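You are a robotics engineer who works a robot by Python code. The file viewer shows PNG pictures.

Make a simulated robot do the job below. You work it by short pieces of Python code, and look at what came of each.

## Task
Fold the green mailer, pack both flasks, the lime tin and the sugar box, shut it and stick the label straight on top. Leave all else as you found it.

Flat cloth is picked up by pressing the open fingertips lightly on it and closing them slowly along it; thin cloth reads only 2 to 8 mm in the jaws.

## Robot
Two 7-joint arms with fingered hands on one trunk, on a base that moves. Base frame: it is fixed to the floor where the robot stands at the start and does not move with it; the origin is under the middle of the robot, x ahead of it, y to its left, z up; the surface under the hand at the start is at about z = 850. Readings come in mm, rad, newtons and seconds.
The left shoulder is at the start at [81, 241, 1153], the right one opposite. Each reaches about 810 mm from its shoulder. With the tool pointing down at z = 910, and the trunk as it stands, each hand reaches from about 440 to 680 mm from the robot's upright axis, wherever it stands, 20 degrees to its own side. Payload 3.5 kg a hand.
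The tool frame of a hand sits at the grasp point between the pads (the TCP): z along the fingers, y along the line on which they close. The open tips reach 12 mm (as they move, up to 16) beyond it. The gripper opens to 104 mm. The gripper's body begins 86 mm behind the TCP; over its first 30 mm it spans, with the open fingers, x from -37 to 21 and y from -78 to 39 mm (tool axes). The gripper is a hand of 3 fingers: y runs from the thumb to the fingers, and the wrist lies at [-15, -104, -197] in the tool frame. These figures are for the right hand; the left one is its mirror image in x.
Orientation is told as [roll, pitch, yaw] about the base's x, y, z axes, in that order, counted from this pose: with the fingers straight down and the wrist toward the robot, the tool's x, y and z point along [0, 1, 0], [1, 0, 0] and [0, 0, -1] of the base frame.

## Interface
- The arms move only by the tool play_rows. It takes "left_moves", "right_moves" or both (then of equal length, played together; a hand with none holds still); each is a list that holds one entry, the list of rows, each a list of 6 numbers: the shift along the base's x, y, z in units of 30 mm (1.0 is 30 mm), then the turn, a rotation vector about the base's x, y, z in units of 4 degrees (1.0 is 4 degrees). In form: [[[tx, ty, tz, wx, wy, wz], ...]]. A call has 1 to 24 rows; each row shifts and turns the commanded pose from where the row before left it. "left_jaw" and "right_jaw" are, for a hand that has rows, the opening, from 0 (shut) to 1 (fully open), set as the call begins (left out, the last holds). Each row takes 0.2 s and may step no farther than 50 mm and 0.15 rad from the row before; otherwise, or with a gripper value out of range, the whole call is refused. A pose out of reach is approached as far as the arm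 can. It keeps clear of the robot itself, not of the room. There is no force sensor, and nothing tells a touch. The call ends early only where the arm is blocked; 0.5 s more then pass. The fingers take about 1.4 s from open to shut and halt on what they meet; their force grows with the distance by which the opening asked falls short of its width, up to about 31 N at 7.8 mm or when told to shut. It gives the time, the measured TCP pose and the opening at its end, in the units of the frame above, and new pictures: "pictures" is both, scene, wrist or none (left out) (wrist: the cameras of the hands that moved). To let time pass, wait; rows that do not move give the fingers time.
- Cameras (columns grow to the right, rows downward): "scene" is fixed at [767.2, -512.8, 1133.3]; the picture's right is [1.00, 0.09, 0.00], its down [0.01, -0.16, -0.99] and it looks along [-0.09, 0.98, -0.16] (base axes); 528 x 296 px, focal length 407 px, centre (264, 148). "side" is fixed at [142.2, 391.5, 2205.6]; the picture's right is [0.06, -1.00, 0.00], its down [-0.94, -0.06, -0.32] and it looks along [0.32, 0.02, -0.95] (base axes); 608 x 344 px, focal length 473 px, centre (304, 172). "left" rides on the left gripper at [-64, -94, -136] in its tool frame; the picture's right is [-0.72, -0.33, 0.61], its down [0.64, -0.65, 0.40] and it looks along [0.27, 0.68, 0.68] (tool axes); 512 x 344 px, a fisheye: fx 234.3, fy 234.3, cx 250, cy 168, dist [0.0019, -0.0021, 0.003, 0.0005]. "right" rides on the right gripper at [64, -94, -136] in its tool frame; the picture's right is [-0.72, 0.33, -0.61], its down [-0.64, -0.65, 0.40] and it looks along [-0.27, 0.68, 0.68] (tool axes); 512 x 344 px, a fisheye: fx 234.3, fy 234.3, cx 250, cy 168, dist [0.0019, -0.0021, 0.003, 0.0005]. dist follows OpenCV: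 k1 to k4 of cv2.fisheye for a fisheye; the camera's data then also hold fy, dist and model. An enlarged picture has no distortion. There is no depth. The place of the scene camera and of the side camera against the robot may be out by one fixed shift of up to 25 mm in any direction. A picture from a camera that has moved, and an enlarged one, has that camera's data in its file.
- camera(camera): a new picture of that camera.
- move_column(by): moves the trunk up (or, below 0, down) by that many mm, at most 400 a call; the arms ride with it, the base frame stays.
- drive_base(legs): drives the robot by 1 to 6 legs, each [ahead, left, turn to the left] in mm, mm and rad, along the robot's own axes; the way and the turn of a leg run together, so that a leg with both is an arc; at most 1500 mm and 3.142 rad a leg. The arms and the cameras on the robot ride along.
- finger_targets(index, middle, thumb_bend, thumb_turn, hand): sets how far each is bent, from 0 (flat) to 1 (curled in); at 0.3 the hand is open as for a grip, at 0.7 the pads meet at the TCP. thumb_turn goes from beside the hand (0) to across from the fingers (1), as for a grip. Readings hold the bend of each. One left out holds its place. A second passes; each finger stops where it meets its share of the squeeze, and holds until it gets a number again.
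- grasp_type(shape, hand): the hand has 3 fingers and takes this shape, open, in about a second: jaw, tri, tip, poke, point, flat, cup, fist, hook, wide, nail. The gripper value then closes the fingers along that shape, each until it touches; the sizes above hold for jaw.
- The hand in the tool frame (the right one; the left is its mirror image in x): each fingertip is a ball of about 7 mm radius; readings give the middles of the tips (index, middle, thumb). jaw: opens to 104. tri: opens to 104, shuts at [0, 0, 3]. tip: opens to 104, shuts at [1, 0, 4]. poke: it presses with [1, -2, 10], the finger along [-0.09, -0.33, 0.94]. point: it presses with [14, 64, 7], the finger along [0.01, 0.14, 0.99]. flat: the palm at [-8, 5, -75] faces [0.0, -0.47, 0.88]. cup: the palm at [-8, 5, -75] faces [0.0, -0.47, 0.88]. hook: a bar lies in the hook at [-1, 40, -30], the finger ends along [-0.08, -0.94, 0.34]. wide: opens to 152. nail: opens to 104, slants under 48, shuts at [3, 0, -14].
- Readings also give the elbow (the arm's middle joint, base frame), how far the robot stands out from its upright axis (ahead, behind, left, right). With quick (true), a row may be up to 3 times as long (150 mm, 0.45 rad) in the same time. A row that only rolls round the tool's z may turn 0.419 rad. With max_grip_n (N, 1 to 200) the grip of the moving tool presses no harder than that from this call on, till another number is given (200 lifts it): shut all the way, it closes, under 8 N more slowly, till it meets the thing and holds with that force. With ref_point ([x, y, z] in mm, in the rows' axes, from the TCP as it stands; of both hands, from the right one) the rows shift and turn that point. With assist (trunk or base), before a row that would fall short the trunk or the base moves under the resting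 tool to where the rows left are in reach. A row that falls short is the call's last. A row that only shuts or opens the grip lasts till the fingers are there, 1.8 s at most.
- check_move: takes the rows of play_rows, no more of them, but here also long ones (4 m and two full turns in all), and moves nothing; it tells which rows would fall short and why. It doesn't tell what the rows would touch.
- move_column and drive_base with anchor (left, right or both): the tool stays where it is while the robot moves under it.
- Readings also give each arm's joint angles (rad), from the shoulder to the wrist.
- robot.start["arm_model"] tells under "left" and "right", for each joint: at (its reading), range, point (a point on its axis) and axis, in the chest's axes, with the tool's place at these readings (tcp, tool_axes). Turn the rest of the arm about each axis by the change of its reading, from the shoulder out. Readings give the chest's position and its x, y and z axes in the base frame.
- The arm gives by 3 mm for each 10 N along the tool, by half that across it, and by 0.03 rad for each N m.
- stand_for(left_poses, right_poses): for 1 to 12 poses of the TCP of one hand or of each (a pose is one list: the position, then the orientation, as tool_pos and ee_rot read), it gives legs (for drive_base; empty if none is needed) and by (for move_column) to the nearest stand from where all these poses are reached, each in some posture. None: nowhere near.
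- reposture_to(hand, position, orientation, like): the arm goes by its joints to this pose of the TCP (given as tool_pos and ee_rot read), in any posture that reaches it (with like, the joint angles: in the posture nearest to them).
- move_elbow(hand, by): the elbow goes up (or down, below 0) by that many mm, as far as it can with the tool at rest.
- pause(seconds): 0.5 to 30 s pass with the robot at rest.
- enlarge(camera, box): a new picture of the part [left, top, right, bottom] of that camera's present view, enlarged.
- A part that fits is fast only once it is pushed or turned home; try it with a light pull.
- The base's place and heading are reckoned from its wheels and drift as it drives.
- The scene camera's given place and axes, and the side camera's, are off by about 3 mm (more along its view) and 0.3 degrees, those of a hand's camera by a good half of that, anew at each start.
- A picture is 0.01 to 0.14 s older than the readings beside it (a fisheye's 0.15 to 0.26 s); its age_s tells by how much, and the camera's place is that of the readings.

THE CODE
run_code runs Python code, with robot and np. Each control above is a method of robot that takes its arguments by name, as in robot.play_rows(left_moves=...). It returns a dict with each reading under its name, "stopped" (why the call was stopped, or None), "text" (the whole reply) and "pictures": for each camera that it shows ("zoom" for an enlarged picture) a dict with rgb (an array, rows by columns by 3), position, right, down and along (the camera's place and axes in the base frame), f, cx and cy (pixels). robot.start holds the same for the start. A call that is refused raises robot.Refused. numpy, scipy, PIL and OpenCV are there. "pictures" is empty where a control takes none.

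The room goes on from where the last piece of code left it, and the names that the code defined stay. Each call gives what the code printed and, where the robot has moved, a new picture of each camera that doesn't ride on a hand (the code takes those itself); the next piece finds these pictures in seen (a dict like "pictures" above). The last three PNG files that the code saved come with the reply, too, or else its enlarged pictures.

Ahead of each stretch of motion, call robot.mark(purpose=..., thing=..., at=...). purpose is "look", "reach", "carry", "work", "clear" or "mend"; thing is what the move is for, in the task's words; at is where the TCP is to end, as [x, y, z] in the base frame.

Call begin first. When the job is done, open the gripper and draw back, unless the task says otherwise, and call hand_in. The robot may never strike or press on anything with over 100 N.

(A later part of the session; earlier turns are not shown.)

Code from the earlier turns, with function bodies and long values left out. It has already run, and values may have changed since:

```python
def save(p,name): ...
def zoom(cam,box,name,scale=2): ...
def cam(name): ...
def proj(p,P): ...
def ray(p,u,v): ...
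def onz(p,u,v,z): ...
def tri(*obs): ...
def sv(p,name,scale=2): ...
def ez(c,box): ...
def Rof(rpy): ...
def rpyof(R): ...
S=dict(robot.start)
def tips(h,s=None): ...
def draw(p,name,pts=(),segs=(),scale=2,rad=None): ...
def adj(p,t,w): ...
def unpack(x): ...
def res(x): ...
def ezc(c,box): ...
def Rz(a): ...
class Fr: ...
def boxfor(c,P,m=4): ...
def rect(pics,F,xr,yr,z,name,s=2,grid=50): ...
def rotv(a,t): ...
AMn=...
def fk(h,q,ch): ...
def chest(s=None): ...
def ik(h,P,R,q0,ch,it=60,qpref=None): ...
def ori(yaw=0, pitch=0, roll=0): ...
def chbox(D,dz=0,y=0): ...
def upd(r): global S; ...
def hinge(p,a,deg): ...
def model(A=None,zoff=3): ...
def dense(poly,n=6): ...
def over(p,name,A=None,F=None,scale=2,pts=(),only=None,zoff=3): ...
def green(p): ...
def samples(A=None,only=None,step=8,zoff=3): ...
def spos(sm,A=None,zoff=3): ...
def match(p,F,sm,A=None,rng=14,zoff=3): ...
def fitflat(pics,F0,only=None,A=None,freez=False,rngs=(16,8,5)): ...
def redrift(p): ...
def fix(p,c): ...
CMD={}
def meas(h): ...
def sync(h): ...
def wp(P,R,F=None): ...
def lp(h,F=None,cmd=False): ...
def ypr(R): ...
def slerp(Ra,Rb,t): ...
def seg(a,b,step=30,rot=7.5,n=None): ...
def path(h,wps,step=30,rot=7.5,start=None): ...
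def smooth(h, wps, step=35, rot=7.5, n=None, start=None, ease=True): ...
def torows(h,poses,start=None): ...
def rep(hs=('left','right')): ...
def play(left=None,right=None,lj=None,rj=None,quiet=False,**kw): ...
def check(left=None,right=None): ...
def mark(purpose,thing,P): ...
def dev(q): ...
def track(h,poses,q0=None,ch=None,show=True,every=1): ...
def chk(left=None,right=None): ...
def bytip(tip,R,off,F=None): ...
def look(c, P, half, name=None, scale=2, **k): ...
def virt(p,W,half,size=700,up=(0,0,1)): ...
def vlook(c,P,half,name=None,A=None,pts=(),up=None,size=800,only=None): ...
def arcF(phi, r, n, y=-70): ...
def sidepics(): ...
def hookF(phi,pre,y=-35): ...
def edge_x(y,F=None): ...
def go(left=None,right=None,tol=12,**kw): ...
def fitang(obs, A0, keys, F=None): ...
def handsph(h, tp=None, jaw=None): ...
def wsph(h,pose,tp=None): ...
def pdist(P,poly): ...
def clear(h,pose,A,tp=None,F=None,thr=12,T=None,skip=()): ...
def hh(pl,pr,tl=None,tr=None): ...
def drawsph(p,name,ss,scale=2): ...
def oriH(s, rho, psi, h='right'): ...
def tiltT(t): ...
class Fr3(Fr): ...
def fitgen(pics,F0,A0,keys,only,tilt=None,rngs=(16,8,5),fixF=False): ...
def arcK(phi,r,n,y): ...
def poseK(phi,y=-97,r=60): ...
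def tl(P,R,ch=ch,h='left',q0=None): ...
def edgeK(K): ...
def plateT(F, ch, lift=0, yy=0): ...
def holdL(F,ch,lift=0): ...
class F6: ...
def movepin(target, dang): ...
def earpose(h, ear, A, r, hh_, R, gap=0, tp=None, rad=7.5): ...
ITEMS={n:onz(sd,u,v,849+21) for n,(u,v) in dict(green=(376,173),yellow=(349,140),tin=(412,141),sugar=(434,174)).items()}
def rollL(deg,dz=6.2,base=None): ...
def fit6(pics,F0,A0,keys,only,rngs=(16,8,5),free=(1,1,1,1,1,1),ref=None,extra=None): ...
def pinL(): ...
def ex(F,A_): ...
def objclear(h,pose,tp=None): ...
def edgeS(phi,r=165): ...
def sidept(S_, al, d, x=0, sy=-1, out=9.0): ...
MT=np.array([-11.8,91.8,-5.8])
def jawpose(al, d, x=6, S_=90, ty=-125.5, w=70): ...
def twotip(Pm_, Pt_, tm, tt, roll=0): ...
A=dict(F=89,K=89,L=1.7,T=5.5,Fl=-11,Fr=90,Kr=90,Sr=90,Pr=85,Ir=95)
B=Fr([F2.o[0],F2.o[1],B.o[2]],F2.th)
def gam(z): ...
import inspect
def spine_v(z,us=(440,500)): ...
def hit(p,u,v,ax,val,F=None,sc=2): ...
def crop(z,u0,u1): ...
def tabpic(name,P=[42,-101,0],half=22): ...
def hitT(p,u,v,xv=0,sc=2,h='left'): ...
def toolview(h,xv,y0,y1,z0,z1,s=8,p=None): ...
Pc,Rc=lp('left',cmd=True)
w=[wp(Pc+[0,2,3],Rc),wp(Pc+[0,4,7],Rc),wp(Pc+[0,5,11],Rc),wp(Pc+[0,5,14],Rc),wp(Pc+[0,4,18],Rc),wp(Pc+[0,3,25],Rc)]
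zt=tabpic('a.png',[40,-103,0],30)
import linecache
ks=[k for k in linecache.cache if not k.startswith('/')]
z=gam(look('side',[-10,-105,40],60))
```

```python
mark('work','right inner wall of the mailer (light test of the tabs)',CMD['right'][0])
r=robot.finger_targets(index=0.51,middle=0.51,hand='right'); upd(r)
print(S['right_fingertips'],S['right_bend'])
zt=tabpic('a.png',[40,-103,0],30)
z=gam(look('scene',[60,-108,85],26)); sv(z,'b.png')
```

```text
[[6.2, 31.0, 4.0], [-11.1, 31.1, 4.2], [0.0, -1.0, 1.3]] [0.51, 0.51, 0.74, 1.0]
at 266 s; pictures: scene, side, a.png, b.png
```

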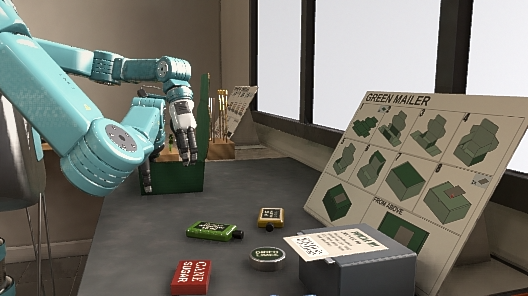

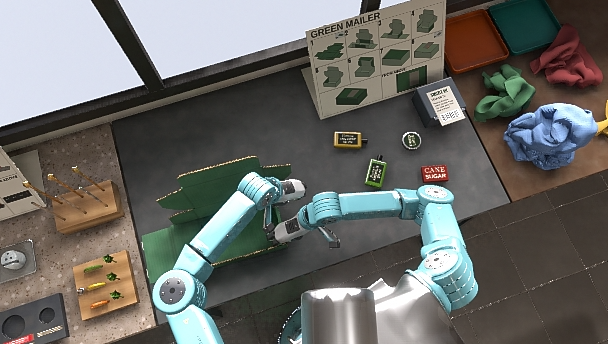

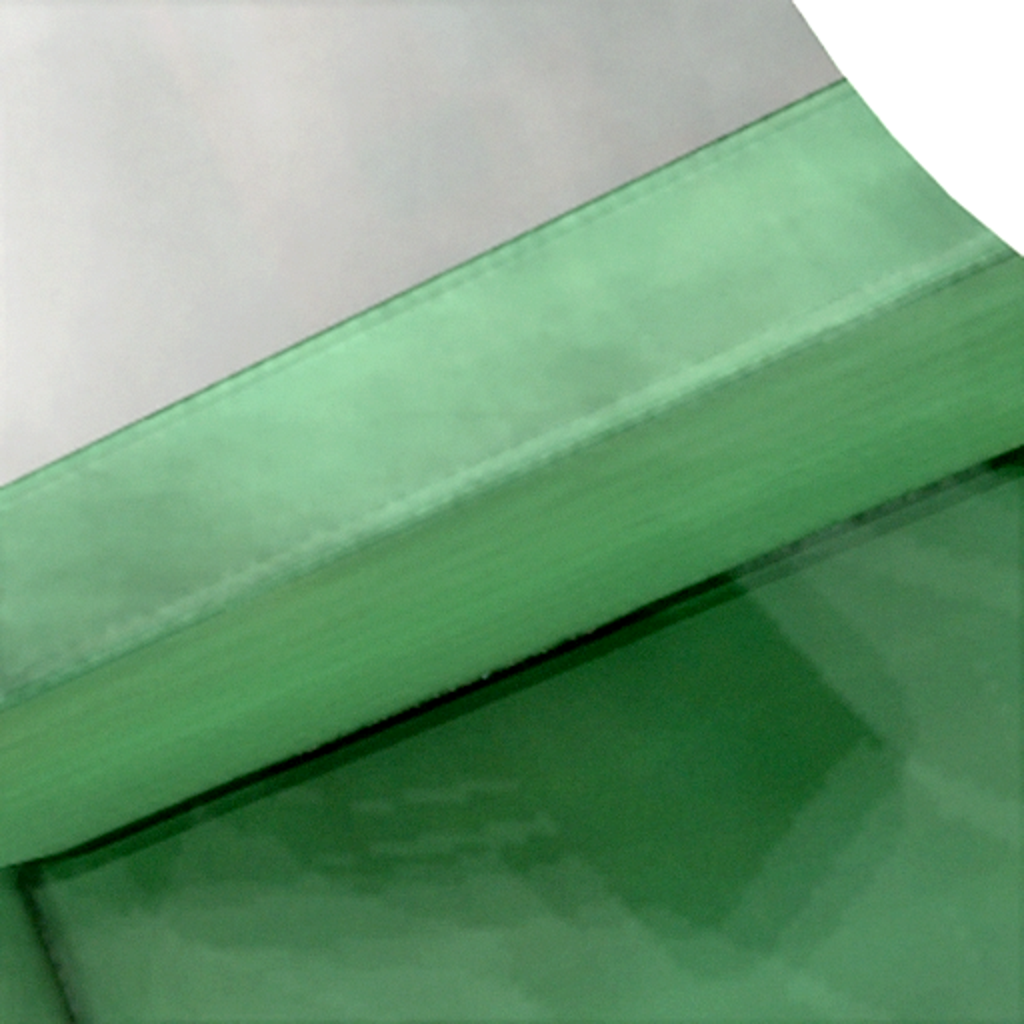

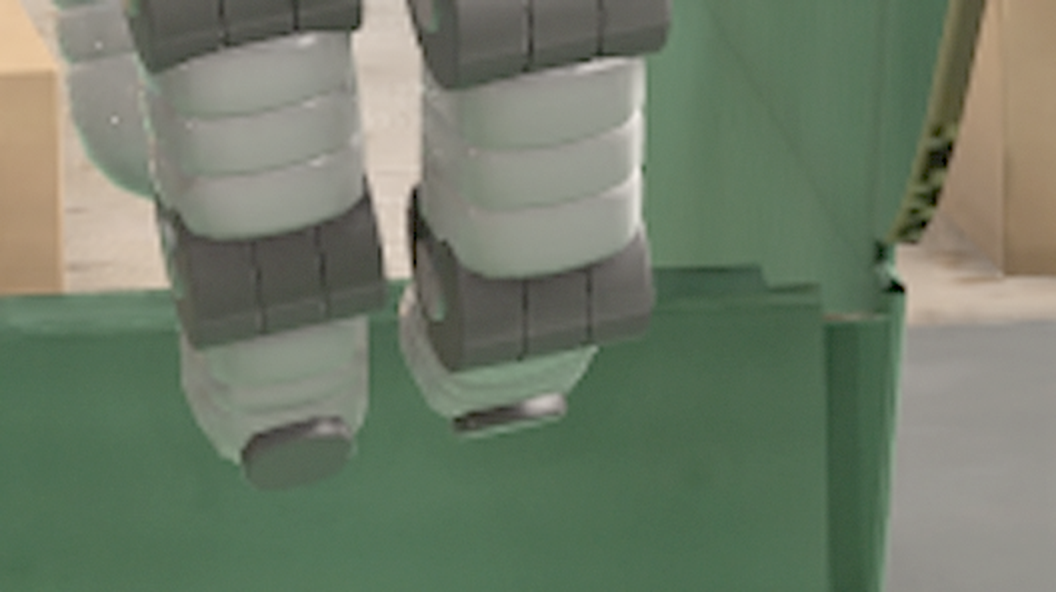

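```python
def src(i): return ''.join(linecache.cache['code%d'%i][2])
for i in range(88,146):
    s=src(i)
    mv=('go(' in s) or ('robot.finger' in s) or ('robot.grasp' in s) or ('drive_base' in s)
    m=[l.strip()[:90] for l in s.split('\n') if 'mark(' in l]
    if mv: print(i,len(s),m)
```

```text
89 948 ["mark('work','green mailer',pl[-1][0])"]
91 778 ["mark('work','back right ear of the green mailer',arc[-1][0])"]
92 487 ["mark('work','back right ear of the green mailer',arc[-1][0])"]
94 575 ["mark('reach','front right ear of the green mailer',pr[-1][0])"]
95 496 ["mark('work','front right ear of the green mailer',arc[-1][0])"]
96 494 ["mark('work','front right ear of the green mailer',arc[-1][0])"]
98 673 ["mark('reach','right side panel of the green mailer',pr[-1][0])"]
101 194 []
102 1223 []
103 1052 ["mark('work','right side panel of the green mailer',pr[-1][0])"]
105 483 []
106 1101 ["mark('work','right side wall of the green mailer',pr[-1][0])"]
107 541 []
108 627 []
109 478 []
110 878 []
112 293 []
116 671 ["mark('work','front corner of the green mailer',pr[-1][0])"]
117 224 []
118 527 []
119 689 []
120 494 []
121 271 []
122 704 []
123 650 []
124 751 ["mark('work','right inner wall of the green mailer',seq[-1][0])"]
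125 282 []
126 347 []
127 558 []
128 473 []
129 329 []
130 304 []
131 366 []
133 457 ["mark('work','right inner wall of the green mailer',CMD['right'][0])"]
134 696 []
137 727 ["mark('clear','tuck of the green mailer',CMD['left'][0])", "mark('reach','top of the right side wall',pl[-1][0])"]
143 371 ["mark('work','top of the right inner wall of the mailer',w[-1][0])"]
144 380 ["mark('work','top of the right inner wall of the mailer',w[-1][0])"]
at 266 s; pictures: none, as the robot has not moved
```

```python
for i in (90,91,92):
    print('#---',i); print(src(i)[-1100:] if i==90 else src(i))
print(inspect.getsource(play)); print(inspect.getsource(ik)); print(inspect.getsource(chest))
A=dict(A,F=84.5,K=84.5,L=0,T=0,Pr=90,Ir=90,Fl=-11,Kl=0)
pics=[ezc('side',[130,200,280,310]),ezc('side',[140,140,320,280]),ezc('scene',[120,140,220,210])]
F1,A1=fit6(pics,Fr(B.w([3,5,0]),np.arctan2(B.R[1,0],B.R[0,0])+np.radians(1.2)) if False else F6(B.w([3,5,0]),B.R@Rz(np.radians(1.2))),A,['F','K'],['Sl','Il','F','Fl','Sr','Dl','Dr','T'],rngs=(12,8,5),free=(1,1,0,0,0,1))
over(ezc('side',[120,120,340,320]),'a.png',A=A1,F=F1); over(ezc('scene',[100,60,280,210]),'b.png',A=A1,F=F1)
sv(cam('side'),'c.png')
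```

```text
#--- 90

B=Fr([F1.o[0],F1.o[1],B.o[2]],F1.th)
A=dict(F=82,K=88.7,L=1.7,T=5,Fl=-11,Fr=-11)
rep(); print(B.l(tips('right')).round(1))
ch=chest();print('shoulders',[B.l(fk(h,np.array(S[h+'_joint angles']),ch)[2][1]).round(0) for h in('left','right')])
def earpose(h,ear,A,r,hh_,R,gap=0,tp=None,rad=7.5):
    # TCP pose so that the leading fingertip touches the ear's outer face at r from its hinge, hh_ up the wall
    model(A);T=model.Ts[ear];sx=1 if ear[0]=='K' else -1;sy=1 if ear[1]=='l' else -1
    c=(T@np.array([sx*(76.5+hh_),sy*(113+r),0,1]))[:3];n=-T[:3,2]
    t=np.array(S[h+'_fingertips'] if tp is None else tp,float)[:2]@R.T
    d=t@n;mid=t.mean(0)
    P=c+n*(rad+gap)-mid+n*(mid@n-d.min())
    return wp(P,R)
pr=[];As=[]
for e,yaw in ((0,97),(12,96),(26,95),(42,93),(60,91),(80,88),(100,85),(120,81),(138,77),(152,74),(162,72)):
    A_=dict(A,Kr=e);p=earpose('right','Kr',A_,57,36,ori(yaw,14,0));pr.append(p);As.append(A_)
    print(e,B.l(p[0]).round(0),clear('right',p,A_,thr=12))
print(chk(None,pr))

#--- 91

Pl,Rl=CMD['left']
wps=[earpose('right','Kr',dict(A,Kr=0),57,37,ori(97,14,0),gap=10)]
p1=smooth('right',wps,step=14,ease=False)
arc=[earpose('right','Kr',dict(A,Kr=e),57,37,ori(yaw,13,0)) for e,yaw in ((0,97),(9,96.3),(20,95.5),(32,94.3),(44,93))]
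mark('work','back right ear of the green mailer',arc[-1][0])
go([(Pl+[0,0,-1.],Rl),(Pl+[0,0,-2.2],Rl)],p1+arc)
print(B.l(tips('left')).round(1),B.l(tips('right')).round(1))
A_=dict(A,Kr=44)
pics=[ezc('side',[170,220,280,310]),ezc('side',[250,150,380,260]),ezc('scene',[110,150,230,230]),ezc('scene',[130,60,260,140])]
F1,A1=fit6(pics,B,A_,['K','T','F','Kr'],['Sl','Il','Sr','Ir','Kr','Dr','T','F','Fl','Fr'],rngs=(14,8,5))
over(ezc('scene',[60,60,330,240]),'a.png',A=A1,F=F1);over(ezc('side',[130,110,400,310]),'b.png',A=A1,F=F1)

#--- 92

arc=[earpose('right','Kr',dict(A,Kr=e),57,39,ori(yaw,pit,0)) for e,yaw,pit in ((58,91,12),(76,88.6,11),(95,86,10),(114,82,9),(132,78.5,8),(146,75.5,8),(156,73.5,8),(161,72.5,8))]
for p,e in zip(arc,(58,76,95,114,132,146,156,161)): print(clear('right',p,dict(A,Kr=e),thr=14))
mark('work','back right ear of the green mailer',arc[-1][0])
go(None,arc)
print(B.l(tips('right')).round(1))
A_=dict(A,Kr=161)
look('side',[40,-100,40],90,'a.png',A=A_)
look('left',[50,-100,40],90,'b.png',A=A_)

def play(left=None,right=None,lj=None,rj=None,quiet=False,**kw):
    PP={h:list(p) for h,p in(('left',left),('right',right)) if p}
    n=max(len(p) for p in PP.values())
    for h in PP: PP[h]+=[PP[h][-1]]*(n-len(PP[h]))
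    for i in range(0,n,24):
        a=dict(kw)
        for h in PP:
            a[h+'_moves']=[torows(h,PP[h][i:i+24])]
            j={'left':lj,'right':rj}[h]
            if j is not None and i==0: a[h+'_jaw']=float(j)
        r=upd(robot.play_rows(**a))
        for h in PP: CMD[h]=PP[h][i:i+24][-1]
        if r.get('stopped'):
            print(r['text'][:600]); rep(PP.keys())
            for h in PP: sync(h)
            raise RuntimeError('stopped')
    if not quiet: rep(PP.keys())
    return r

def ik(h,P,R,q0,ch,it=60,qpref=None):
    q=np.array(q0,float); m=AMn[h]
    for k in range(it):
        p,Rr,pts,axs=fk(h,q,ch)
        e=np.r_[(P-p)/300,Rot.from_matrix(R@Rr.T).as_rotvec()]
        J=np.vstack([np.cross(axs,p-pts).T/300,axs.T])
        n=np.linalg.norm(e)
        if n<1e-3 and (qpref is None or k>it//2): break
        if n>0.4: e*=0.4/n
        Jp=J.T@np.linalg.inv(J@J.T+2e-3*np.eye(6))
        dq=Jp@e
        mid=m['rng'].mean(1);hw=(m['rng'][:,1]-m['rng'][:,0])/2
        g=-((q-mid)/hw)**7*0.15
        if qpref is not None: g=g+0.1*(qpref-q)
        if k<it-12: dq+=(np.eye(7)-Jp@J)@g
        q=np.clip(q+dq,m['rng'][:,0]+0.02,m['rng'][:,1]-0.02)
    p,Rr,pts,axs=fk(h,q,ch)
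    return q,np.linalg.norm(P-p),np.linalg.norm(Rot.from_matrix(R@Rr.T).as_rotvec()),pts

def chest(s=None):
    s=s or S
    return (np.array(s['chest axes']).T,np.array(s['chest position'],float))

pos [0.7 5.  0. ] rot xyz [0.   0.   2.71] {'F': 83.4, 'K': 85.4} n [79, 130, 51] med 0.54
at 266 s; pictures: a.png, b.png, c.png
```

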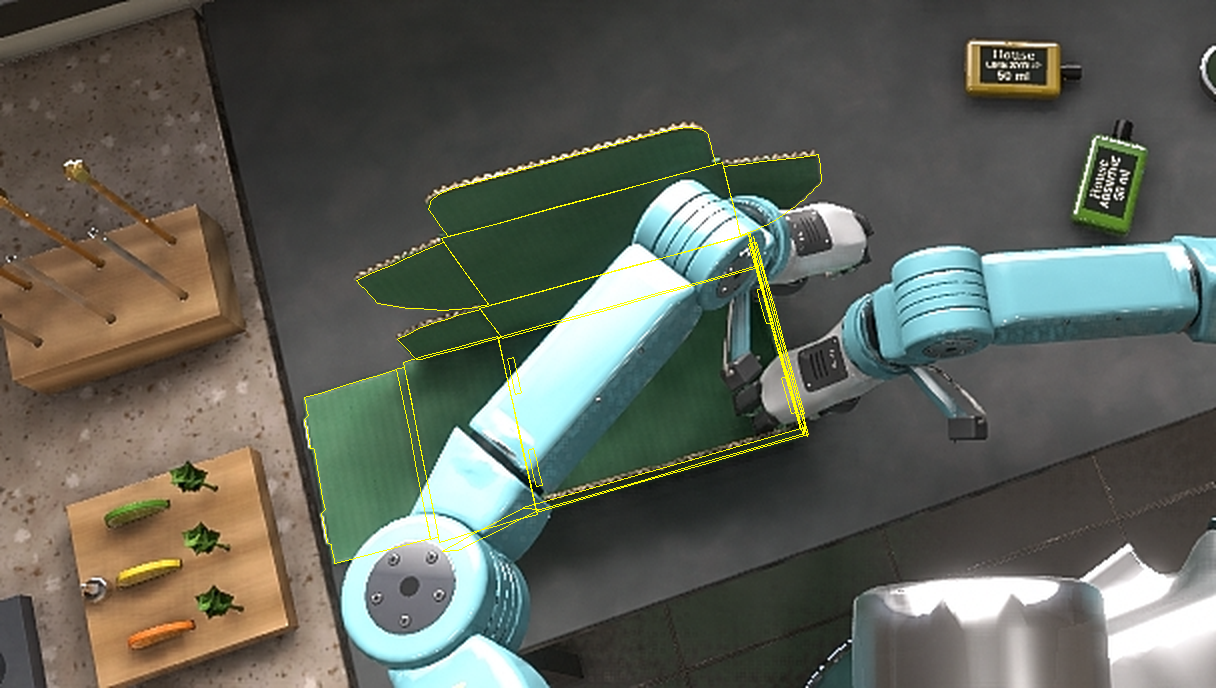

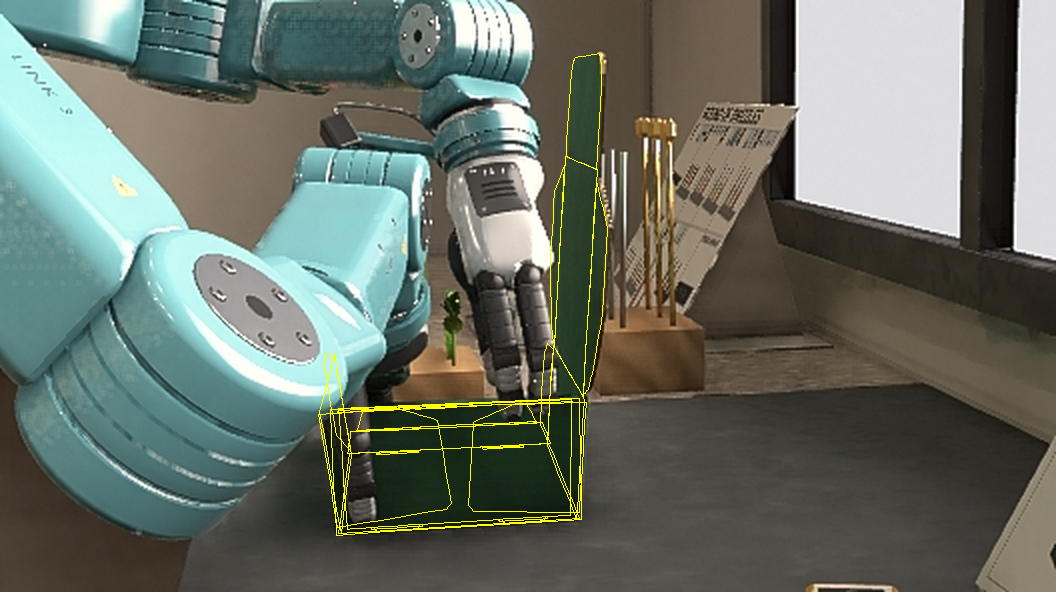

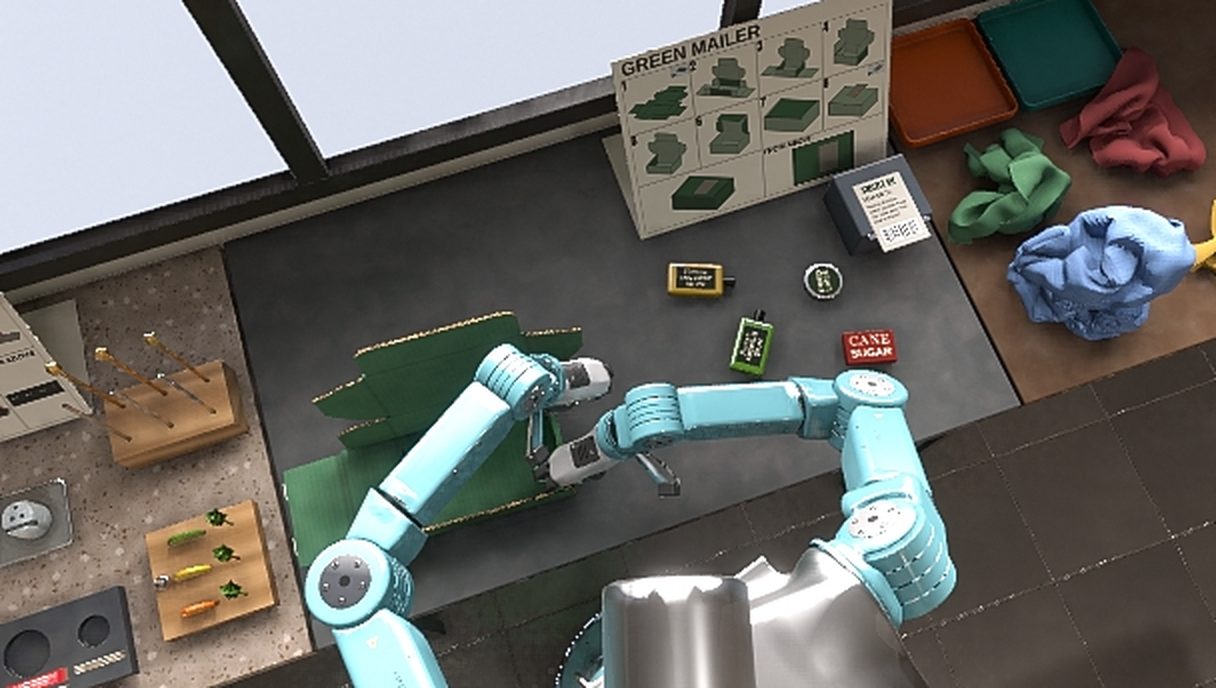

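```python
B=Fr([F1.o[0],F1.o[1],B.o[2]],F1.th); A=dict(A,F=84.5,K=84.5,L=1,T=0)
print(B.o,np.degrees(B.th))
ps=cam('side')
E=np.array([onz(ps,u/2,v/2,849) for u,v in((1020,403),(620,543),(425,607),(311,650))]);print(B.l(E).round(0))
d=E[0]-E[2];tha=np.arctan2(d[1],d[0])+np.pi/2; print(np.degrees(tha))
TB=Fr(E[2],tha); print('table frame: box centre',TB.l(B.o).round(0),'robot',TB.l(np.array([83.6,258.1,849])).round(0),'rel heading',np.degrees(0.673-tha))
print('edge pts',TB.l(E).round(0))
for n,(u,v,zz_) in dict(tableBL=(222,245,849),tableBR=(890,150,849),boardLL=(642,236,849),boardLR=(885,170,849),pickFR=(275,603,870),pickBR=(256,500,870),skewFR=(248,420,900),skewBR=(228,362,900)).items(): print(n,TB.l(onz(ps,u/2,v/2,zz_)).round(0))
for n in ITEMS: print(n,TB.l(ITEMS[n]).round(0))
ch=chest();print('shoulders',[TB.l(fk(h,np.array(S[h+'_joint angles']),ch)[2][1]).round(0) for h in('left','right')])
print({h:AMn[h]['rng'].round(2).tolist() for h in AMn})
```

```text
[425.302 580.361 849.   ] 19.517270711711642
[[-142. -774.    0.]
 [-175. -146.    0.]
 [-184.  138.    0.]
 [-196.  300.    0.]]
22.120266470880452
table frame: box centre [ 177. -146.    0.] robot [-260. -316.    0.] rel heading 16.43979314142395
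edge pts [[   0. -913.    0.]
 [  -4. -284.    0.]
 [   0.    0.    0.]
 [  -5.  162.    0.]]
tableBL [634. 159.   0.]
tableBR [ 453. -906.    0.]
boardLL [ 437. -472.    0.]
boardLR [ 422. -883.    0.]
pickFR [ 68. 189.  21.]
pickBR [215. 185.  21.]
skewFR [323. 163.  51.]
skewBR [417. 173.  51.]
green [ 217. -575.   21.]
yellow [ 343. -536.   21.]
tin [ 278. -717.   21.]
sugar [ 158. -738.   21.]
shoulders [array([-274.,  -68.,  387.]), array([-138., -530.,  387.])]
{'left': [[-1.15, 2.97], [-0.4, 2.57], [-2.57, 2.57], [0.03, 2.51], [-2.86, 2.86], [-2.01, 2.01], [-3.0, 3.0]], 'right': [[-1.15, 2.97], [-0.4, 2.57], [-2.57, 2.57], [0.03, 2.51], [-2.86, 2.86], [-2.01, 2.01], [-3.0, 3.0]]}
at 266 s; pictures: none, as the robot has not moved
```

```python
def BT(x,y,deg): return Fr(TB.w([x,y,0]),TB.th+np.radians(deg))
mir=lambda v:np.array(v,float)*[-1,1,1]
MTL=mir(MT); OPEN_L=np.array([[-6,59,3],[11,59,4],[-40,-40,-40]],float)
def earposeF(F,h,ear,A_,r,h_,R,gap=0,tp=None):
    global B
    b=B;B=F
    try: return earpose(h,ear,A_,r,h_,R,gap,tp)
    finally: B=b
def keyposes(F):
    L=[('K0',earposeF(F,'left','Kl',dict(A,Kl=0),57,37,ori(-97,14,0),10,OPEN_L)),('K160',earposeF(F,'left','Kl',dict(A,Kl=160),57,39,ori(-73,8,0),0,OPEN_L)),
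       ('F0',earposeF(F,'left','Fl',dict(A,Fl=-11),63,19,ori(-80,16,0),9,OPEN_L)),('F158',earposeF(F,'left','Fl',dict(A,Fl=158),55,25,ori(-96,12,0),0,OPEN_L)),
       ('under',bytip([-40,262,-12],ori(-92,16,0),MTL,F)),('under-75',bytip([-40,262,-12],ori(-75,16,0),MTL,F)),('S60',bytip(sidept(61,30,48,-30,1),ori(-90,24,0),MTL,F)),
       ('jaw',bytip([-30,146,128],ori(-90,33,0),[2.5,39.5,6],F)),('pinch',wp([-35,119,22],ori(-90,0,0),F))]
    Rr=[('hold',wp([-54,-124,20],ori(89,0,0),F)),('floor',wp([0,-30,14],ori(45,5,0),F)),('top',bytip([45,110,95],ori(78,-10,-6),[0.2,-28.6,3],F))]
    return L,Rr
def ikrep(F,dz=0):
    ch=chest();ch=(ch[0],ch[1]+[0,0,dz]);L,Rr=keyposes(F)
    for h,ks,q0 in(('left',L,np.array([0.62,0.62,-0.95,2.07,0.87,-1.16,-0.12])),('right',Rr,np.array(S['right_joint angles']))):
        for n,(P,R) in ks:
            q,e1,e2,pts=ik(h,P,R,q0,ch,it=90);print(h[0],n,q.round(2),round(e1),round(e2,2),'elb',TB.l(pts[3]).round(0),'wr',TB.l(pts[5]).round(0))
for c in ((163,-225,42),(168,-250,45)):
    print(c);F=BT(*c);print('corners x',TB.l(F.w([[-78,116,0],[-71,283,0],[0,283,0],[-40,262,0]]))[:,0].round(0));ikrep(F)
```

```text
(163, -225, 42)
corners x [ 27. -79. -26. -42.]
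l K0 [ 0.57  1.02 -0.78  1.75  1.79 -0.84 -1.04] 0 0.0 elb [-251.  196.  240.] wr [ 21. 150. 191.]
l K160 [ 0.48  0.69 -0.81  2.18  0.62 -1.07  0.21] 0 0.0 elb [-219.  131.  165.] wr [ -2. -37. 220.]
l F0 [-0.24  1.07 -0.79  2.49  0.04 -0.55  0.39] 4 0.01 elb [-381.  166.  227.] wr [-196.  -35.  162.]
l F158 [ 0.45  0.77 -0.9   2.18  0.93 -0.87 -0.24] 0 0.0 elb [-238.  145.  175.] wr [-23. -33. 192.]
l under [ 0.99  1.48 -2.02  2.08  0.27  0.24  0.35] 0 0.0 elb [-328.  227.  344.] wr [-195.  130.  118.]
l under-75 [-0.88  1.22 -0.15  2.23  0.04 -0.01  0.48] 0 0.0 elb [-425.  181.  303.] wr [-243.   77.  118.]
l S60 [ 0.07  1.49 -0.71  2.44  1.5  -0.15 -0.63] 0 0.0 elb [-340.  224.  344.] wr [-139.   71.  222.]
l jaw [ 0.21  1.25 -0.73  2.4   1.34 -0.24 -0.46] 0 0.0 elb [-321.  210.  276.] wr [-102.   44.  220.]
l pinch [ 0.57  0.63 -0.95  2.18  0.76 -1.2   0.02] 0 0.0 elb [-196.  122.  165.] wr [ -1. -72. 219.]
r hold [ 0.98  0.67 -1.05  1.47  1.68 -1.42 -1.39] 0 0.0 elb [ 103. -633.  236.] wr [ 286. -422.  217.]
r floor [ 0.73  0.57 -0.93  1.77  1.09 -1.03 -0.4 ] 0 0.0 elb [  65. -618.  181.] wr [ 192. -369.  201.]
r top [ 1.14 -0.03 -1.16  1.44  1.11 -1.41 -0.57] 0 0.0 elb [ 105. -422.  243.] wr [ 137. -151.  306.]
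(168, -250, 45)
corners x [ 31. -82. -32. -46.]
l K0 [ 0.51  1.02 -0.77  1.88  1.62 -0.76 -0.84] 0 0.0 elb [-260.  193.  235.] wr [  6. 117. 191.]
l K160 [ 0.47  0.59 -0.85  2.2   0.47 -1.15  0.32] 0 0.0 elb [-210.  108.  150.] wr [ -7. -71. 220.]
l F0 [-0.21  0.9  -0.91  2.49 -0.12 -0.71  0.43] 10 0.02 elb [-382.  133.  187.] wr [-200.  -78.  159.]
l F158 [ 0.43  0.67 -0.93  2.2   0.74 -0.93 -0.09] 0 0.0 elb [-230.  122.  156.] wr [-28. -68. 192.]
l under [ 0.09  1.44 -1.15  2.19  0.73  0.08 -0.17] 0 0.0 elb [-348.  218.  321.] wr [-208.   86.  118.]
l under-75 [-0.81  1.12 -0.3   2.31 -0.35 -0.17  0.77] 0 0.0 elb [-439.  162.  280.] wr [-253.   31.  118.]
l S60 [-0.09  1.33 -0.58  2.49  0.7  -0.31  0.09] 21 0.04 elb [-349.  211.  298.] wr [-146.   38.  214.]
l jaw [ 0.09  1.07 -0.64  2.48  0.82 -0.4  -0.06] 0 0.0 elb [-327.  183.  226.] wr [-111.    5.  220.]
l pinch [ 0.56  0.54 -1.    2.18  0.63 -1.26  0.13] 0 0.0 elb [-183.   98.  151.] wr [  -4. -106.  219.]
r hold [ 0.99  0.69 -1.05  1.41  1.71 -1.48 -1.51] 0 0.0 elb [ 104. -638.  242.] wr [ 301. -441.  217.]
r floor [ 0.74  0.63 -0.92  1.77  1.21 -1.02 -0.52] 0 0.0 elb [  67. -636.  191.] wr [ 204. -393.  201.]
r top [ 1.12  0.06 -1.16  1.55  1.15 -1.43 -0.59] 0 0.0 elb [ 112. -448.  238.] wr [ 138. -178.  306.]
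at 266 s; pictures: none, as the robot has not moved
```

```python
Bn=BT(162,-198,41); print('corners x',TB.l(Bn.w([[-78,116,0],[-71,283,0],[0,283,0],[-35,262,0]]))[:,0].round(0)); ikrep(Bn)
Bold=B
def Fmid(t): return Fr(Bold.o+(Bn.o-Bold.o)*t,Bold.th+(Bn.th-Bold.th)*t)
PR,RR=lp('right',cmd=True); PL,RL=lp('left',cmd=True); print(PR.round(1),ypr(RR),PL.round(1))
Ppre,Rpre=earposeF(Bn,'left','Kl',dict(A,Kl=0),57,37,ori(-97,14,0),14,OPEN_L); Ppre_l=Bn.l(Ppre); print(Ppre_l.round(0))
# phase 1: left hand alone
l1=smooth('left',[wp([30,-125,125],ori(-77,-6,6)),wp([-5,-60,150],ori(-72,3,4)),wp([-30,20,160],ori(-68,8,2))],step=42,ease=False)
n2=13; ts=(1-np.cos(np.linspace(0,1,n2+1)[1:]*np.pi))/2*0.5+np.linspace(0,1,n2+1)[1:]*0.5
r2=[wp(PR,RR,Fmid(t)) for t in ts]
from scipy.interpolate import PchipInterpolator
kn=np.array([0,0.3,0.55,0.8,1]);kp=np.array([[-30,20,160],[-25,130,150],[-5,225,125],[50,272,90],[95,270,62]]);ky=np.array([[-68,8,2],[-74,10,0],[-82,12,0],[-91,13,0],[-96,14,0]])
fP=PchipInterpolator(kn,kp);fY=PchipInterpolator(kn,ky);us=np.linspace(0,1,n2+1)[1:]
l2=[wp(fP(u),ori(*fY(u)),Fmid(t)) for u,t in zip(us,ts)]
for p in l1: print('1',B.l(p[0]).round(0),hh(p,CMD['right']),clear('left',p,A,thr=15))
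pv=l1[-1]
for p,q,t in zip(l2,r2,ts):
    print('2',TB.l(p[0]).round(0),round(np.linalg.norm(p[0]-pv[0])),hh(p,q),clear('left',p,A,F=Fmid(t),thr=15),TB.l(Fmid(t).w([[71,283,0],[-71,283,0],[95,-177,0]]))[:,:2].round(0).tolist(),min(objclear('right',q).values()));pv=p
print(chk(l1+l2,[CMD['right']]*len(l1)+r2))
```

```text
corners x [ 27. -77. -24. -36.]
l K0 [ 0.6   1.03 -0.78  1.65  1.89 -0.9  -1.16] 0 0.0 elb [-248.  198.  245.] wr [ 26. 179. 191.]
l K160 [ 0.48  0.76 -0.77  2.15  0.73 -1.01  0.13] 0 0.0 elb [-230.  148.  179.] wr [ -0.  -7. 220.]
l F0 [-0.32  1.17 -0.64  2.47  0.18 -0.42  0.33] 0 0.0 elb [-384.  182.  256.] wr [-194.   -2.  165.]
l F158 [ 0.45  0.85 -0.87  2.15  1.07 -0.82 -0.35] 0 0.0 elb [-247.  162.  192.] wr [-21.  -3. 192.]
l under [-0.52  1.42 -0.35  1.99  2.65 -0.39 -2.08] 0 0.0 elb [-368.  214.  327.] wr [-189.  163.  118.]
l under-75 [-0.53  1.51 -0.6   2.16  1.25  0.27 -0.56] 0 0.0 elb [-361.  219.  345.] wr [-238.  111.  118.]
l S60 [ 0.02  1.57 -0.65  2.36  2.46 -0.18 -1.56] 0 0.0 elb [-339.  227.  368.] wr [-135.  103.  222.]
l jaw [ 0.18  1.32 -0.67  2.33  1.96 -0.24 -1.05] 0 0.0 elb [-328.  216.  297.] wr [-99.  75. 220.]
l pinch [ 0.56  0.72 -0.91  2.17  0.85 -1.15 -0.06] 0 0.0 elb [-207.  140.  178.] wr [  0. -42. 219.]
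r hold [ 0.99  0.61 -1.07  1.46  1.65 -1.4  -1.34] 0 0.0 elb [ 108. -616.  233.] wr [ 281. -397.  217.]
r floor [ 0.75  0.49 -0.94  1.73  1.03 -1.04 -0.35] 0 0.0 elb [  68. -594.  175.] wr [ 188. -343.  202.]
r top [ 1.16 -0.12 -1.16  1.3   1.1  -1.38 -0.59] 0 0.0 elb [  97. -395.  251.] wr [ 137. -124.  306.]
[ -60.8 -122.2   20.4] [87.59  1.   -0.  ] [  32.2 -139.2   98.5]
[116. 228.  24.]
1 [  28. -120.  129.] 25 {}
1 [ 10. -88. 143.] 32 {}
1 [ -8. -53. 151.] 37 {}
1 [-20. -18. 157.] 55 {}
1 [-30.  20. 160.] 84 {}
2 [ 148. -101.  159.] 24 108 {} [[251.0, 133.0], [109.0, 135.0], [270.0, -327.0]] 197
2 [145. -77. 157.] 24 132 {} [[237.0, 133.0], [95.0, 128.0], [277.0, -325.0]] 191
2 [139. -54. 153.] 24 158 {} [[220.0, 133.0], [79.0, 120.0], [285.0, -323.0]] 185
2 [129. -32. 150.] 24 184 {} [[200.0, 131.0], [60.0, 109.0], [294.0, -320.0]] 180
2 [115.  -9. 144.] 28 212 {} [[178.0, 127.0], [40.0, 96.0], [304.0, -316.0]] 174
2 [ 99.  13. 135.] 29 239 {} [[155.0, 122.0], [20.0, 80.0], [313.0, -311.0]] 170
2 [ 82.  30. 126.] 25 263 {} [[132.0, 115.0], [-0.0, 63.0], [322.0, -305.0]] 158
2 [ 68.  41. 117.] 20 281 {} [[109.0, 106.0], [-19.0, 45.0], [330.0, -298.0]] 149
2 [ 58.  53. 106.] 19 300 {} [[88.0, 97.0], [-35.0, 27.0], [336.0, -292.0]] 142
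2 [52. 61. 94.] 15 313 {} [[69.0, 87.0], [-50.0, 9.0], [341.0, -285.0]] 137
2 [51. 62. 84.] 11 318 {} [[53.0, 77.0], [-61.0, -7.0], [345.0, -279.0]] 133
2 [52. 64. 73.] 11 322 {} [[40.0, 69.0], [-71.0, -20.0], [348.0, -273.0]] 132
2 [57. 68. 62.] 12 326 {} [[30.0, 62.0], [-77.0, -31.0], [350.0, -269.0]] 131
every row is in reach
at 266 s; pictures: scene, side
```

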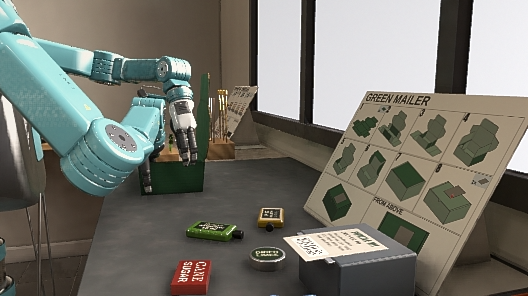

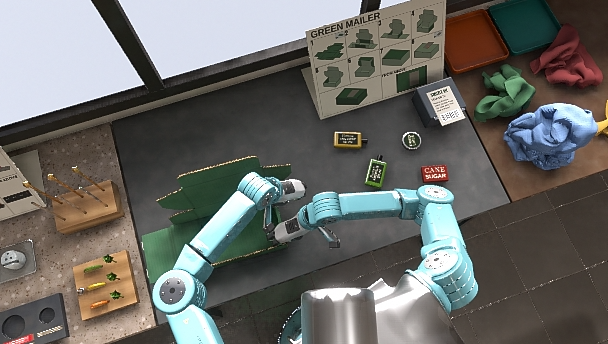

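```python
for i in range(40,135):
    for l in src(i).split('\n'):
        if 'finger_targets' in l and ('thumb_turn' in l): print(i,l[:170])
mark('carry','green mailer',r2[-1][0])
r=go(l1+l2,[CMD['right']]*len(l1)+r2,rj=0.0,max_grip_n=200)
pics=[ezc('side',[150,200,300,340]),ezc('side',[160,150,340,300]),ezc('scene',[90,130,230,230])]
F1,A1=fit6(pics,F6(Bn.o,Bn.R),A,['F','K'],['Sl','Il','F','Fl','Sr','Dl','Dr','T'],rngs=(24,14,8,5),free=(1,1,0,0,0,1),ref=Bn)
over(ezc('side',[130,130,370,344]),'a.png',A=A1,F=F1); over(ezc('scene',[40,50,300,240]),'b.png',A=A1,F=F1); over(cam('left'),'c.png',A=A1,F=F1)
```

```text
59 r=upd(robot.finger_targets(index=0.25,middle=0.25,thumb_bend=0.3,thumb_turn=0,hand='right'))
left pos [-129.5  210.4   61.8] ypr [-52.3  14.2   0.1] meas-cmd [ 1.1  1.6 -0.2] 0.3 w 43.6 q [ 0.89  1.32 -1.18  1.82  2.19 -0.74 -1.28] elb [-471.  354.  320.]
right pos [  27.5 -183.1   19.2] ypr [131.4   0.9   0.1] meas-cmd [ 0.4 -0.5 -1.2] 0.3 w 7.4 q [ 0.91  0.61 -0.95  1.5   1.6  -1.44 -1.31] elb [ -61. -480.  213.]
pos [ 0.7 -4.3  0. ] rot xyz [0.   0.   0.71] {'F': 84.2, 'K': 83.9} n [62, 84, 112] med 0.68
at 270 s; pictures: scene, side, a.png, b.png, c.png
```

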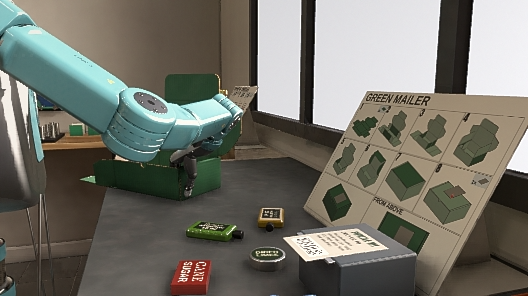

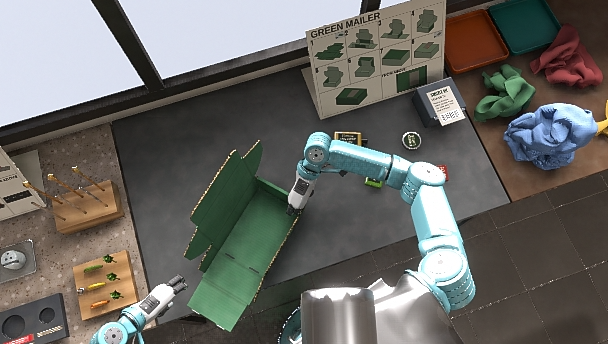

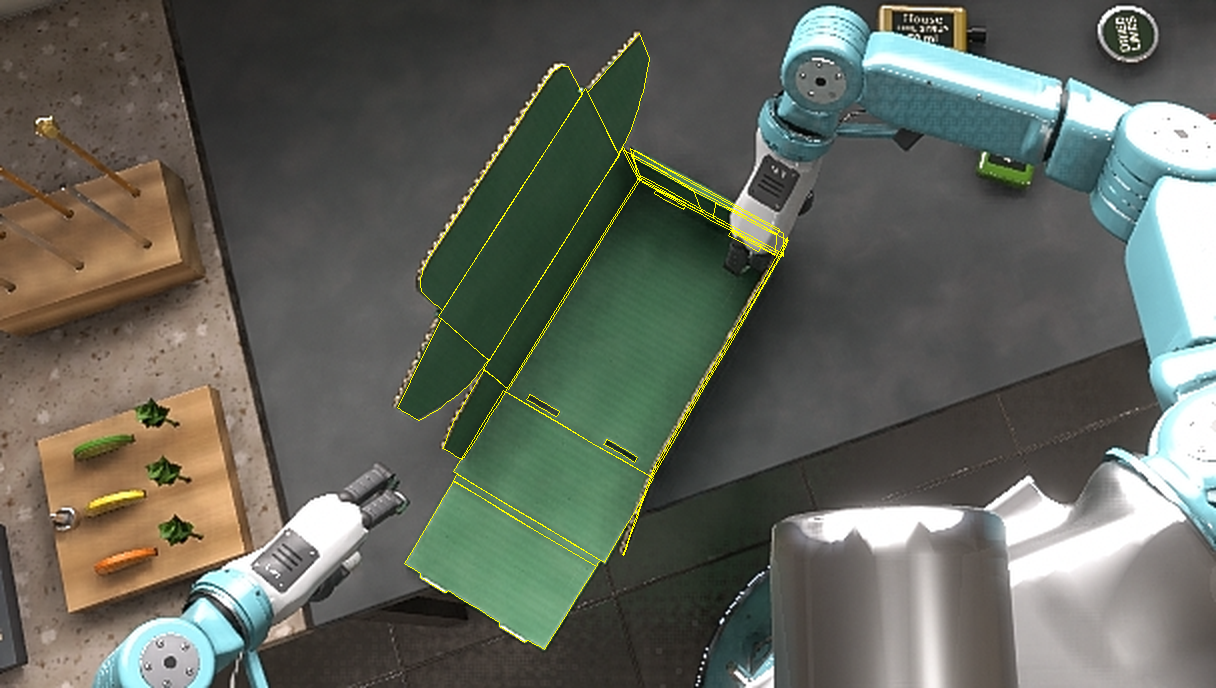

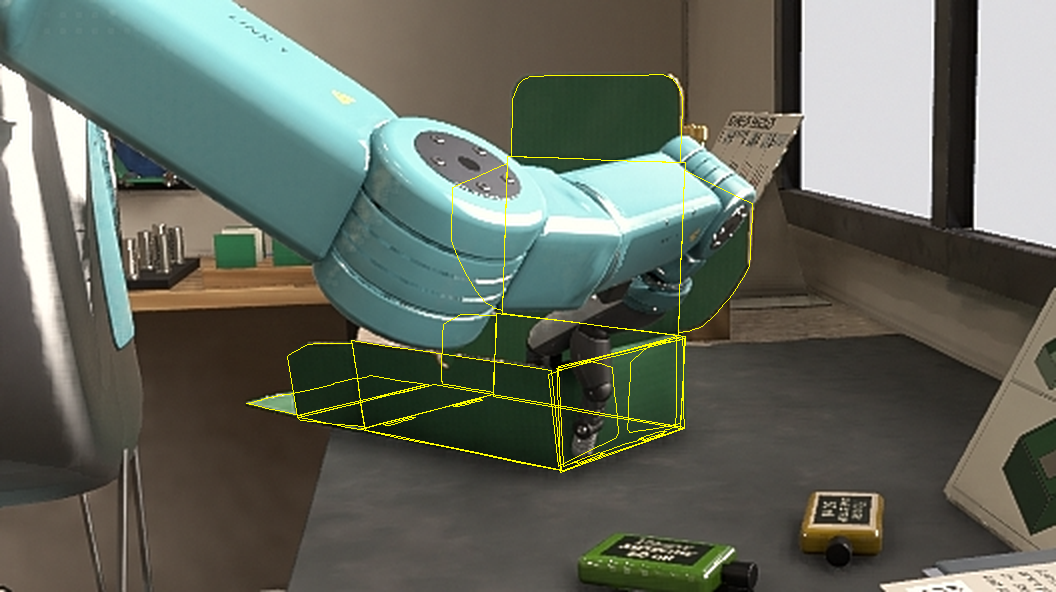

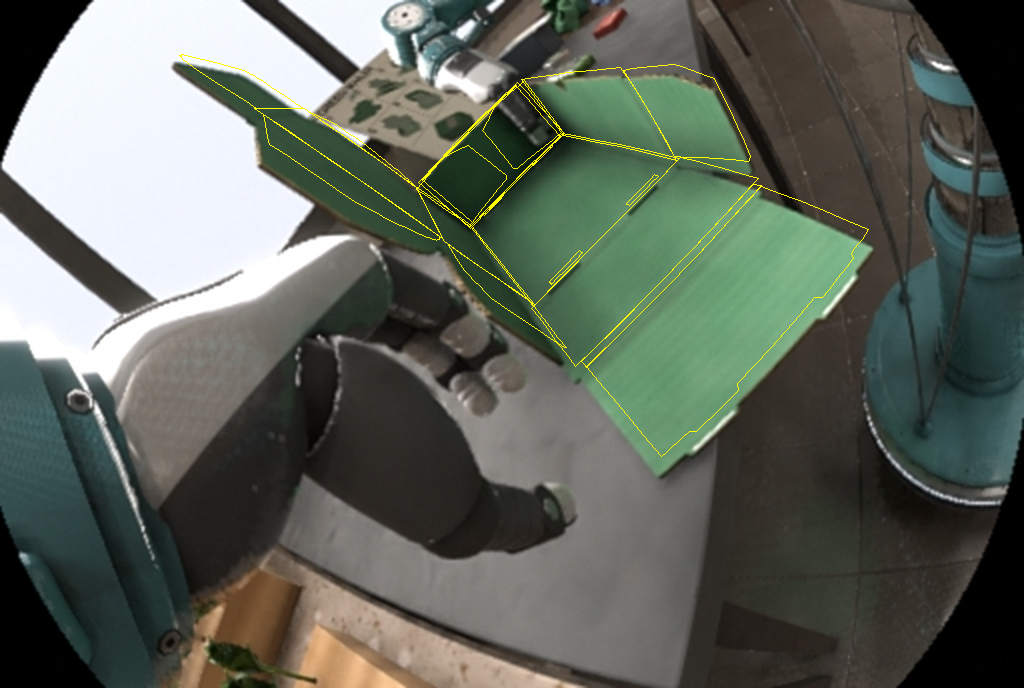

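```python
B=Fr([F1.o[0],F1.o[1],B.o[2]],F1.th); A=dict(A,F=84.3,K=84.3,L=1,T=0); rep()
OPR=np.array([[6,59,3],[-11,59,4],[0,-60,2]],float); FO=np.array([-2.5,59,3.5])
for y in(-55,-48,-40):
    for pit in(0,-3,-6):
        p=bytip([0,y,11],ori(88,pit,0),FO); print(y,pit,clear('right',p,A,tp=OPR,thr=9,skip=('Kr','Fr','base')))
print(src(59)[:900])
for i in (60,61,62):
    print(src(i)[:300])
```

```text
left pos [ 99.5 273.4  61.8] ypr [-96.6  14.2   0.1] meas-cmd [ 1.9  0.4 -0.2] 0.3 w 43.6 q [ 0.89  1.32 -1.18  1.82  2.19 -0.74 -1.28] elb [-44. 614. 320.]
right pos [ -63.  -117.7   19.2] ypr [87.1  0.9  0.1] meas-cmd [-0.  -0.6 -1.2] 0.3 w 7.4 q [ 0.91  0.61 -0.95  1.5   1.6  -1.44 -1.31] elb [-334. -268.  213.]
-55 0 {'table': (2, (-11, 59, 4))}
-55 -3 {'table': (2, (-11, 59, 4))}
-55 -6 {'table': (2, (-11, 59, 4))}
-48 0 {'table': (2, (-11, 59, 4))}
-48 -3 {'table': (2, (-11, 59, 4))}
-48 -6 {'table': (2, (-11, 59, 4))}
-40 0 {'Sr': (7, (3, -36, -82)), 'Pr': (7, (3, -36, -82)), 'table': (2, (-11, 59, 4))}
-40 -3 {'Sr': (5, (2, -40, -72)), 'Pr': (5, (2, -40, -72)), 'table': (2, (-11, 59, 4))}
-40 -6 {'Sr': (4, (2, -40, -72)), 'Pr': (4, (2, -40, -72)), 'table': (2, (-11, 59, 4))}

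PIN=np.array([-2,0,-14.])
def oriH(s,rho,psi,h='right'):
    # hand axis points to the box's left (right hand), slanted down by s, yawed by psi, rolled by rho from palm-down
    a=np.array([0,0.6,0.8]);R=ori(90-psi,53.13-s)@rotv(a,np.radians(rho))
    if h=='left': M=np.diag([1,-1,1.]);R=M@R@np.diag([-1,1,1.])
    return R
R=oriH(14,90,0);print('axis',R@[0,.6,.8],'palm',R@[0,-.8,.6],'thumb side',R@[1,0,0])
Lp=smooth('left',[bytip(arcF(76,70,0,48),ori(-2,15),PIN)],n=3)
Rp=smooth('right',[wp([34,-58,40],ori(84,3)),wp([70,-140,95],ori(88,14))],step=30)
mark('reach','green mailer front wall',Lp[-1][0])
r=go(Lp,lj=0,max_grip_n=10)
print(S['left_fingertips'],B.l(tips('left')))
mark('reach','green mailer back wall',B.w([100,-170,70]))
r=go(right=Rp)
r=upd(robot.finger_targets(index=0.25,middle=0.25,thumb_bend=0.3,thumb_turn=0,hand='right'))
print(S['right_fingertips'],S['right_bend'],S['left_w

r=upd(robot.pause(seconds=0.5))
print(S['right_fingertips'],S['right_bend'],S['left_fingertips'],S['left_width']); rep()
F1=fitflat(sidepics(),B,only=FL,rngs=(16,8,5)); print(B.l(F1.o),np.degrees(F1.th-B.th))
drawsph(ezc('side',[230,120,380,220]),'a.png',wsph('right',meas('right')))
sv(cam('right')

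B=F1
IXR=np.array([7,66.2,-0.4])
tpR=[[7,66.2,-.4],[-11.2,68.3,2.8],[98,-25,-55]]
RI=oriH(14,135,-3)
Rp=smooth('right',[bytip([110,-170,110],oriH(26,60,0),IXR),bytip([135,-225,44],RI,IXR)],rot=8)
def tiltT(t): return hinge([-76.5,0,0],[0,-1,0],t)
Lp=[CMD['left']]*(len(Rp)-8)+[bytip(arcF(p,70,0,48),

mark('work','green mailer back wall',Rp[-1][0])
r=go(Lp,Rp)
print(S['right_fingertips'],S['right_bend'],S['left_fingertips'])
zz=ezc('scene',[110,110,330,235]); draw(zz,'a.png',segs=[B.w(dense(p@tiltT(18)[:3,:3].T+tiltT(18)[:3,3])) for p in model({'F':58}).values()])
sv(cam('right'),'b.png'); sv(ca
at 270 s; pictures: none, as the robot has not moved
```

```python
mark('reach','back left ear of the green mailer',B.w([112,232,24]))
r=upd(robot.finger_targets(index=0.25,middle=0.25,thumb_bend=0.3,thumb_turn=0,hand='left'))
TPL=np.array([[-7,66.2,-.4],[11.2,68.3,2.8],[-98,-25,-55]])
print(S['left_fingertips'],S['left_bend'])
Pc,Rc=lp('right',cmd=True)
pr=[CMD['right'],wp(Pc+[1,0,2],Rc)]+smooth('right',[wp(Pc+[25,5,2],ori(87.5,0,0)),bytip([-5,-46,15],ori(88,-2,0),FO),bytip([0,-45,9],ori(88,-2,0),FO)],start=wp(Pc+[1,0,2],Rc),n=5)+[bytip([0,-45,3.5],ori(88,-2,0),FO)]
pre=earpose('left','Kl',dict(A,Kl=0),57,37,ori(-97,14,0),9,TPL)
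pl=smooth('left',[(pre[0]+B.R@[6,18,8],pre[1]),pre],n=len(pr))
for p,q in zip(pl,pr): print(B.l(p[0]).round(0),clear('left',p,A,tp=TPL*[-1,1,1],thr=12),B.l(q[0]).round(0),clear('right',q,A,tp=OPR,thr=8,skip=('Kr','Fr','base')))
r=go(pl,pr,rj=1.0)
print(B.l(tips('left')).round(1),B.l(tips('right')).round(1),S['right_fingertips'])
pics=[ezc('side',[150,200,300,340]),ezc('side',[160,150,340,300]),ezc('scene',[90,130,230,230])]
F1,A1=fit6(pics,F6(B.o,B.R),A,['F','K','Kl','Fl'],['Sl','Il','F','Fl','Kl','Sr','Dl','Dr','T'],rngs=(10,8,5),free=(1,1,0,0,0,1))
over(ezc('side',[130,170,330,344]),'a.png',A=A1,F=F1,pts=tips('left'))
```

```text
[[-5.8, 62.4, 0.8], [11.1, 67.7, 3.7], [-45.4, -60.6, -6.6]] [0.28, 0.25, 0.33, 0.69]
[103. 271.  56.] {} [ -63. -117.   20.] {'F': (0, (11, 38, -56)), 'table': (8, (0, -60, 2))}
[108. 268.  48.] {} [ -62. -117.   22.] {'F': (1, (11, 38, -56))}
[113. 264.  41.] {} [ -52. -115.   22.] {}
[116. 259.  35.] {} [ -37. -112.   22.] {}
[118. 254.  29.] {} [ -22. -108.   22.] {}
[119. 248.  25.] {} [  -9. -105.   20.] {'table': (6, (-11, 59, 4))}
[115. 239.  22.] {'Kl': (8, (-8, 57, -20))} [  -5. -104.   15.] {'table': (0, (-11, 59, 4))}
[113. 235.  21.] {'Kl': (5, (-8, 57, -20))} [  -5. -104.    9.] {'Sr': (7, (3, -36, -82)), 'Pr': (7, (3, -36, -82)), 'table': (-5, (-11, 59, 4))}
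left pos [115.3 235.5  21.8] ypr [-96.7  14.1   0.4] meas-cmd [2.4 0.2 1.3] 0.5 w 144.2 q [ 0.91  1.14 -1.24  1.66  2.14 -0.71 -1.28] elb [-24. 580. 290.]
right pos [  -1.6 -103.6   15.3] ypr [88.1 -0.7 -0.6] meas-cmd [2.9 0.1 6.2] 1.4 w 97.9 q [ 1.03  0.4  -0.99  1.2   1.54 -1.46 -1.4 ] elb [-268. -230.  227.]
[[102.6 174.4  36.3]
 [118.5 168.1  34.8]
 [ 12.7 294.7  92.5]] [[  -6.   -45.8   10.8]
 [  13.5  -40.    11.6]
 [  -4.  -163.8   14.8]] [[6.4, 57.7, 3.7], [-12.9, 64.2, 3.0], [0.3, -60.2, 1.3]]
pos [ 4.7 11.7  0. ] rot xyz [0.   0.   2.84] {'F': 85.0, 'K': 84.6, 'Kl': 1.6, 'Fl': -13.7} n [103, 128, 116] med 0.83
at 276 s; pictures: scene, side, a.png
```

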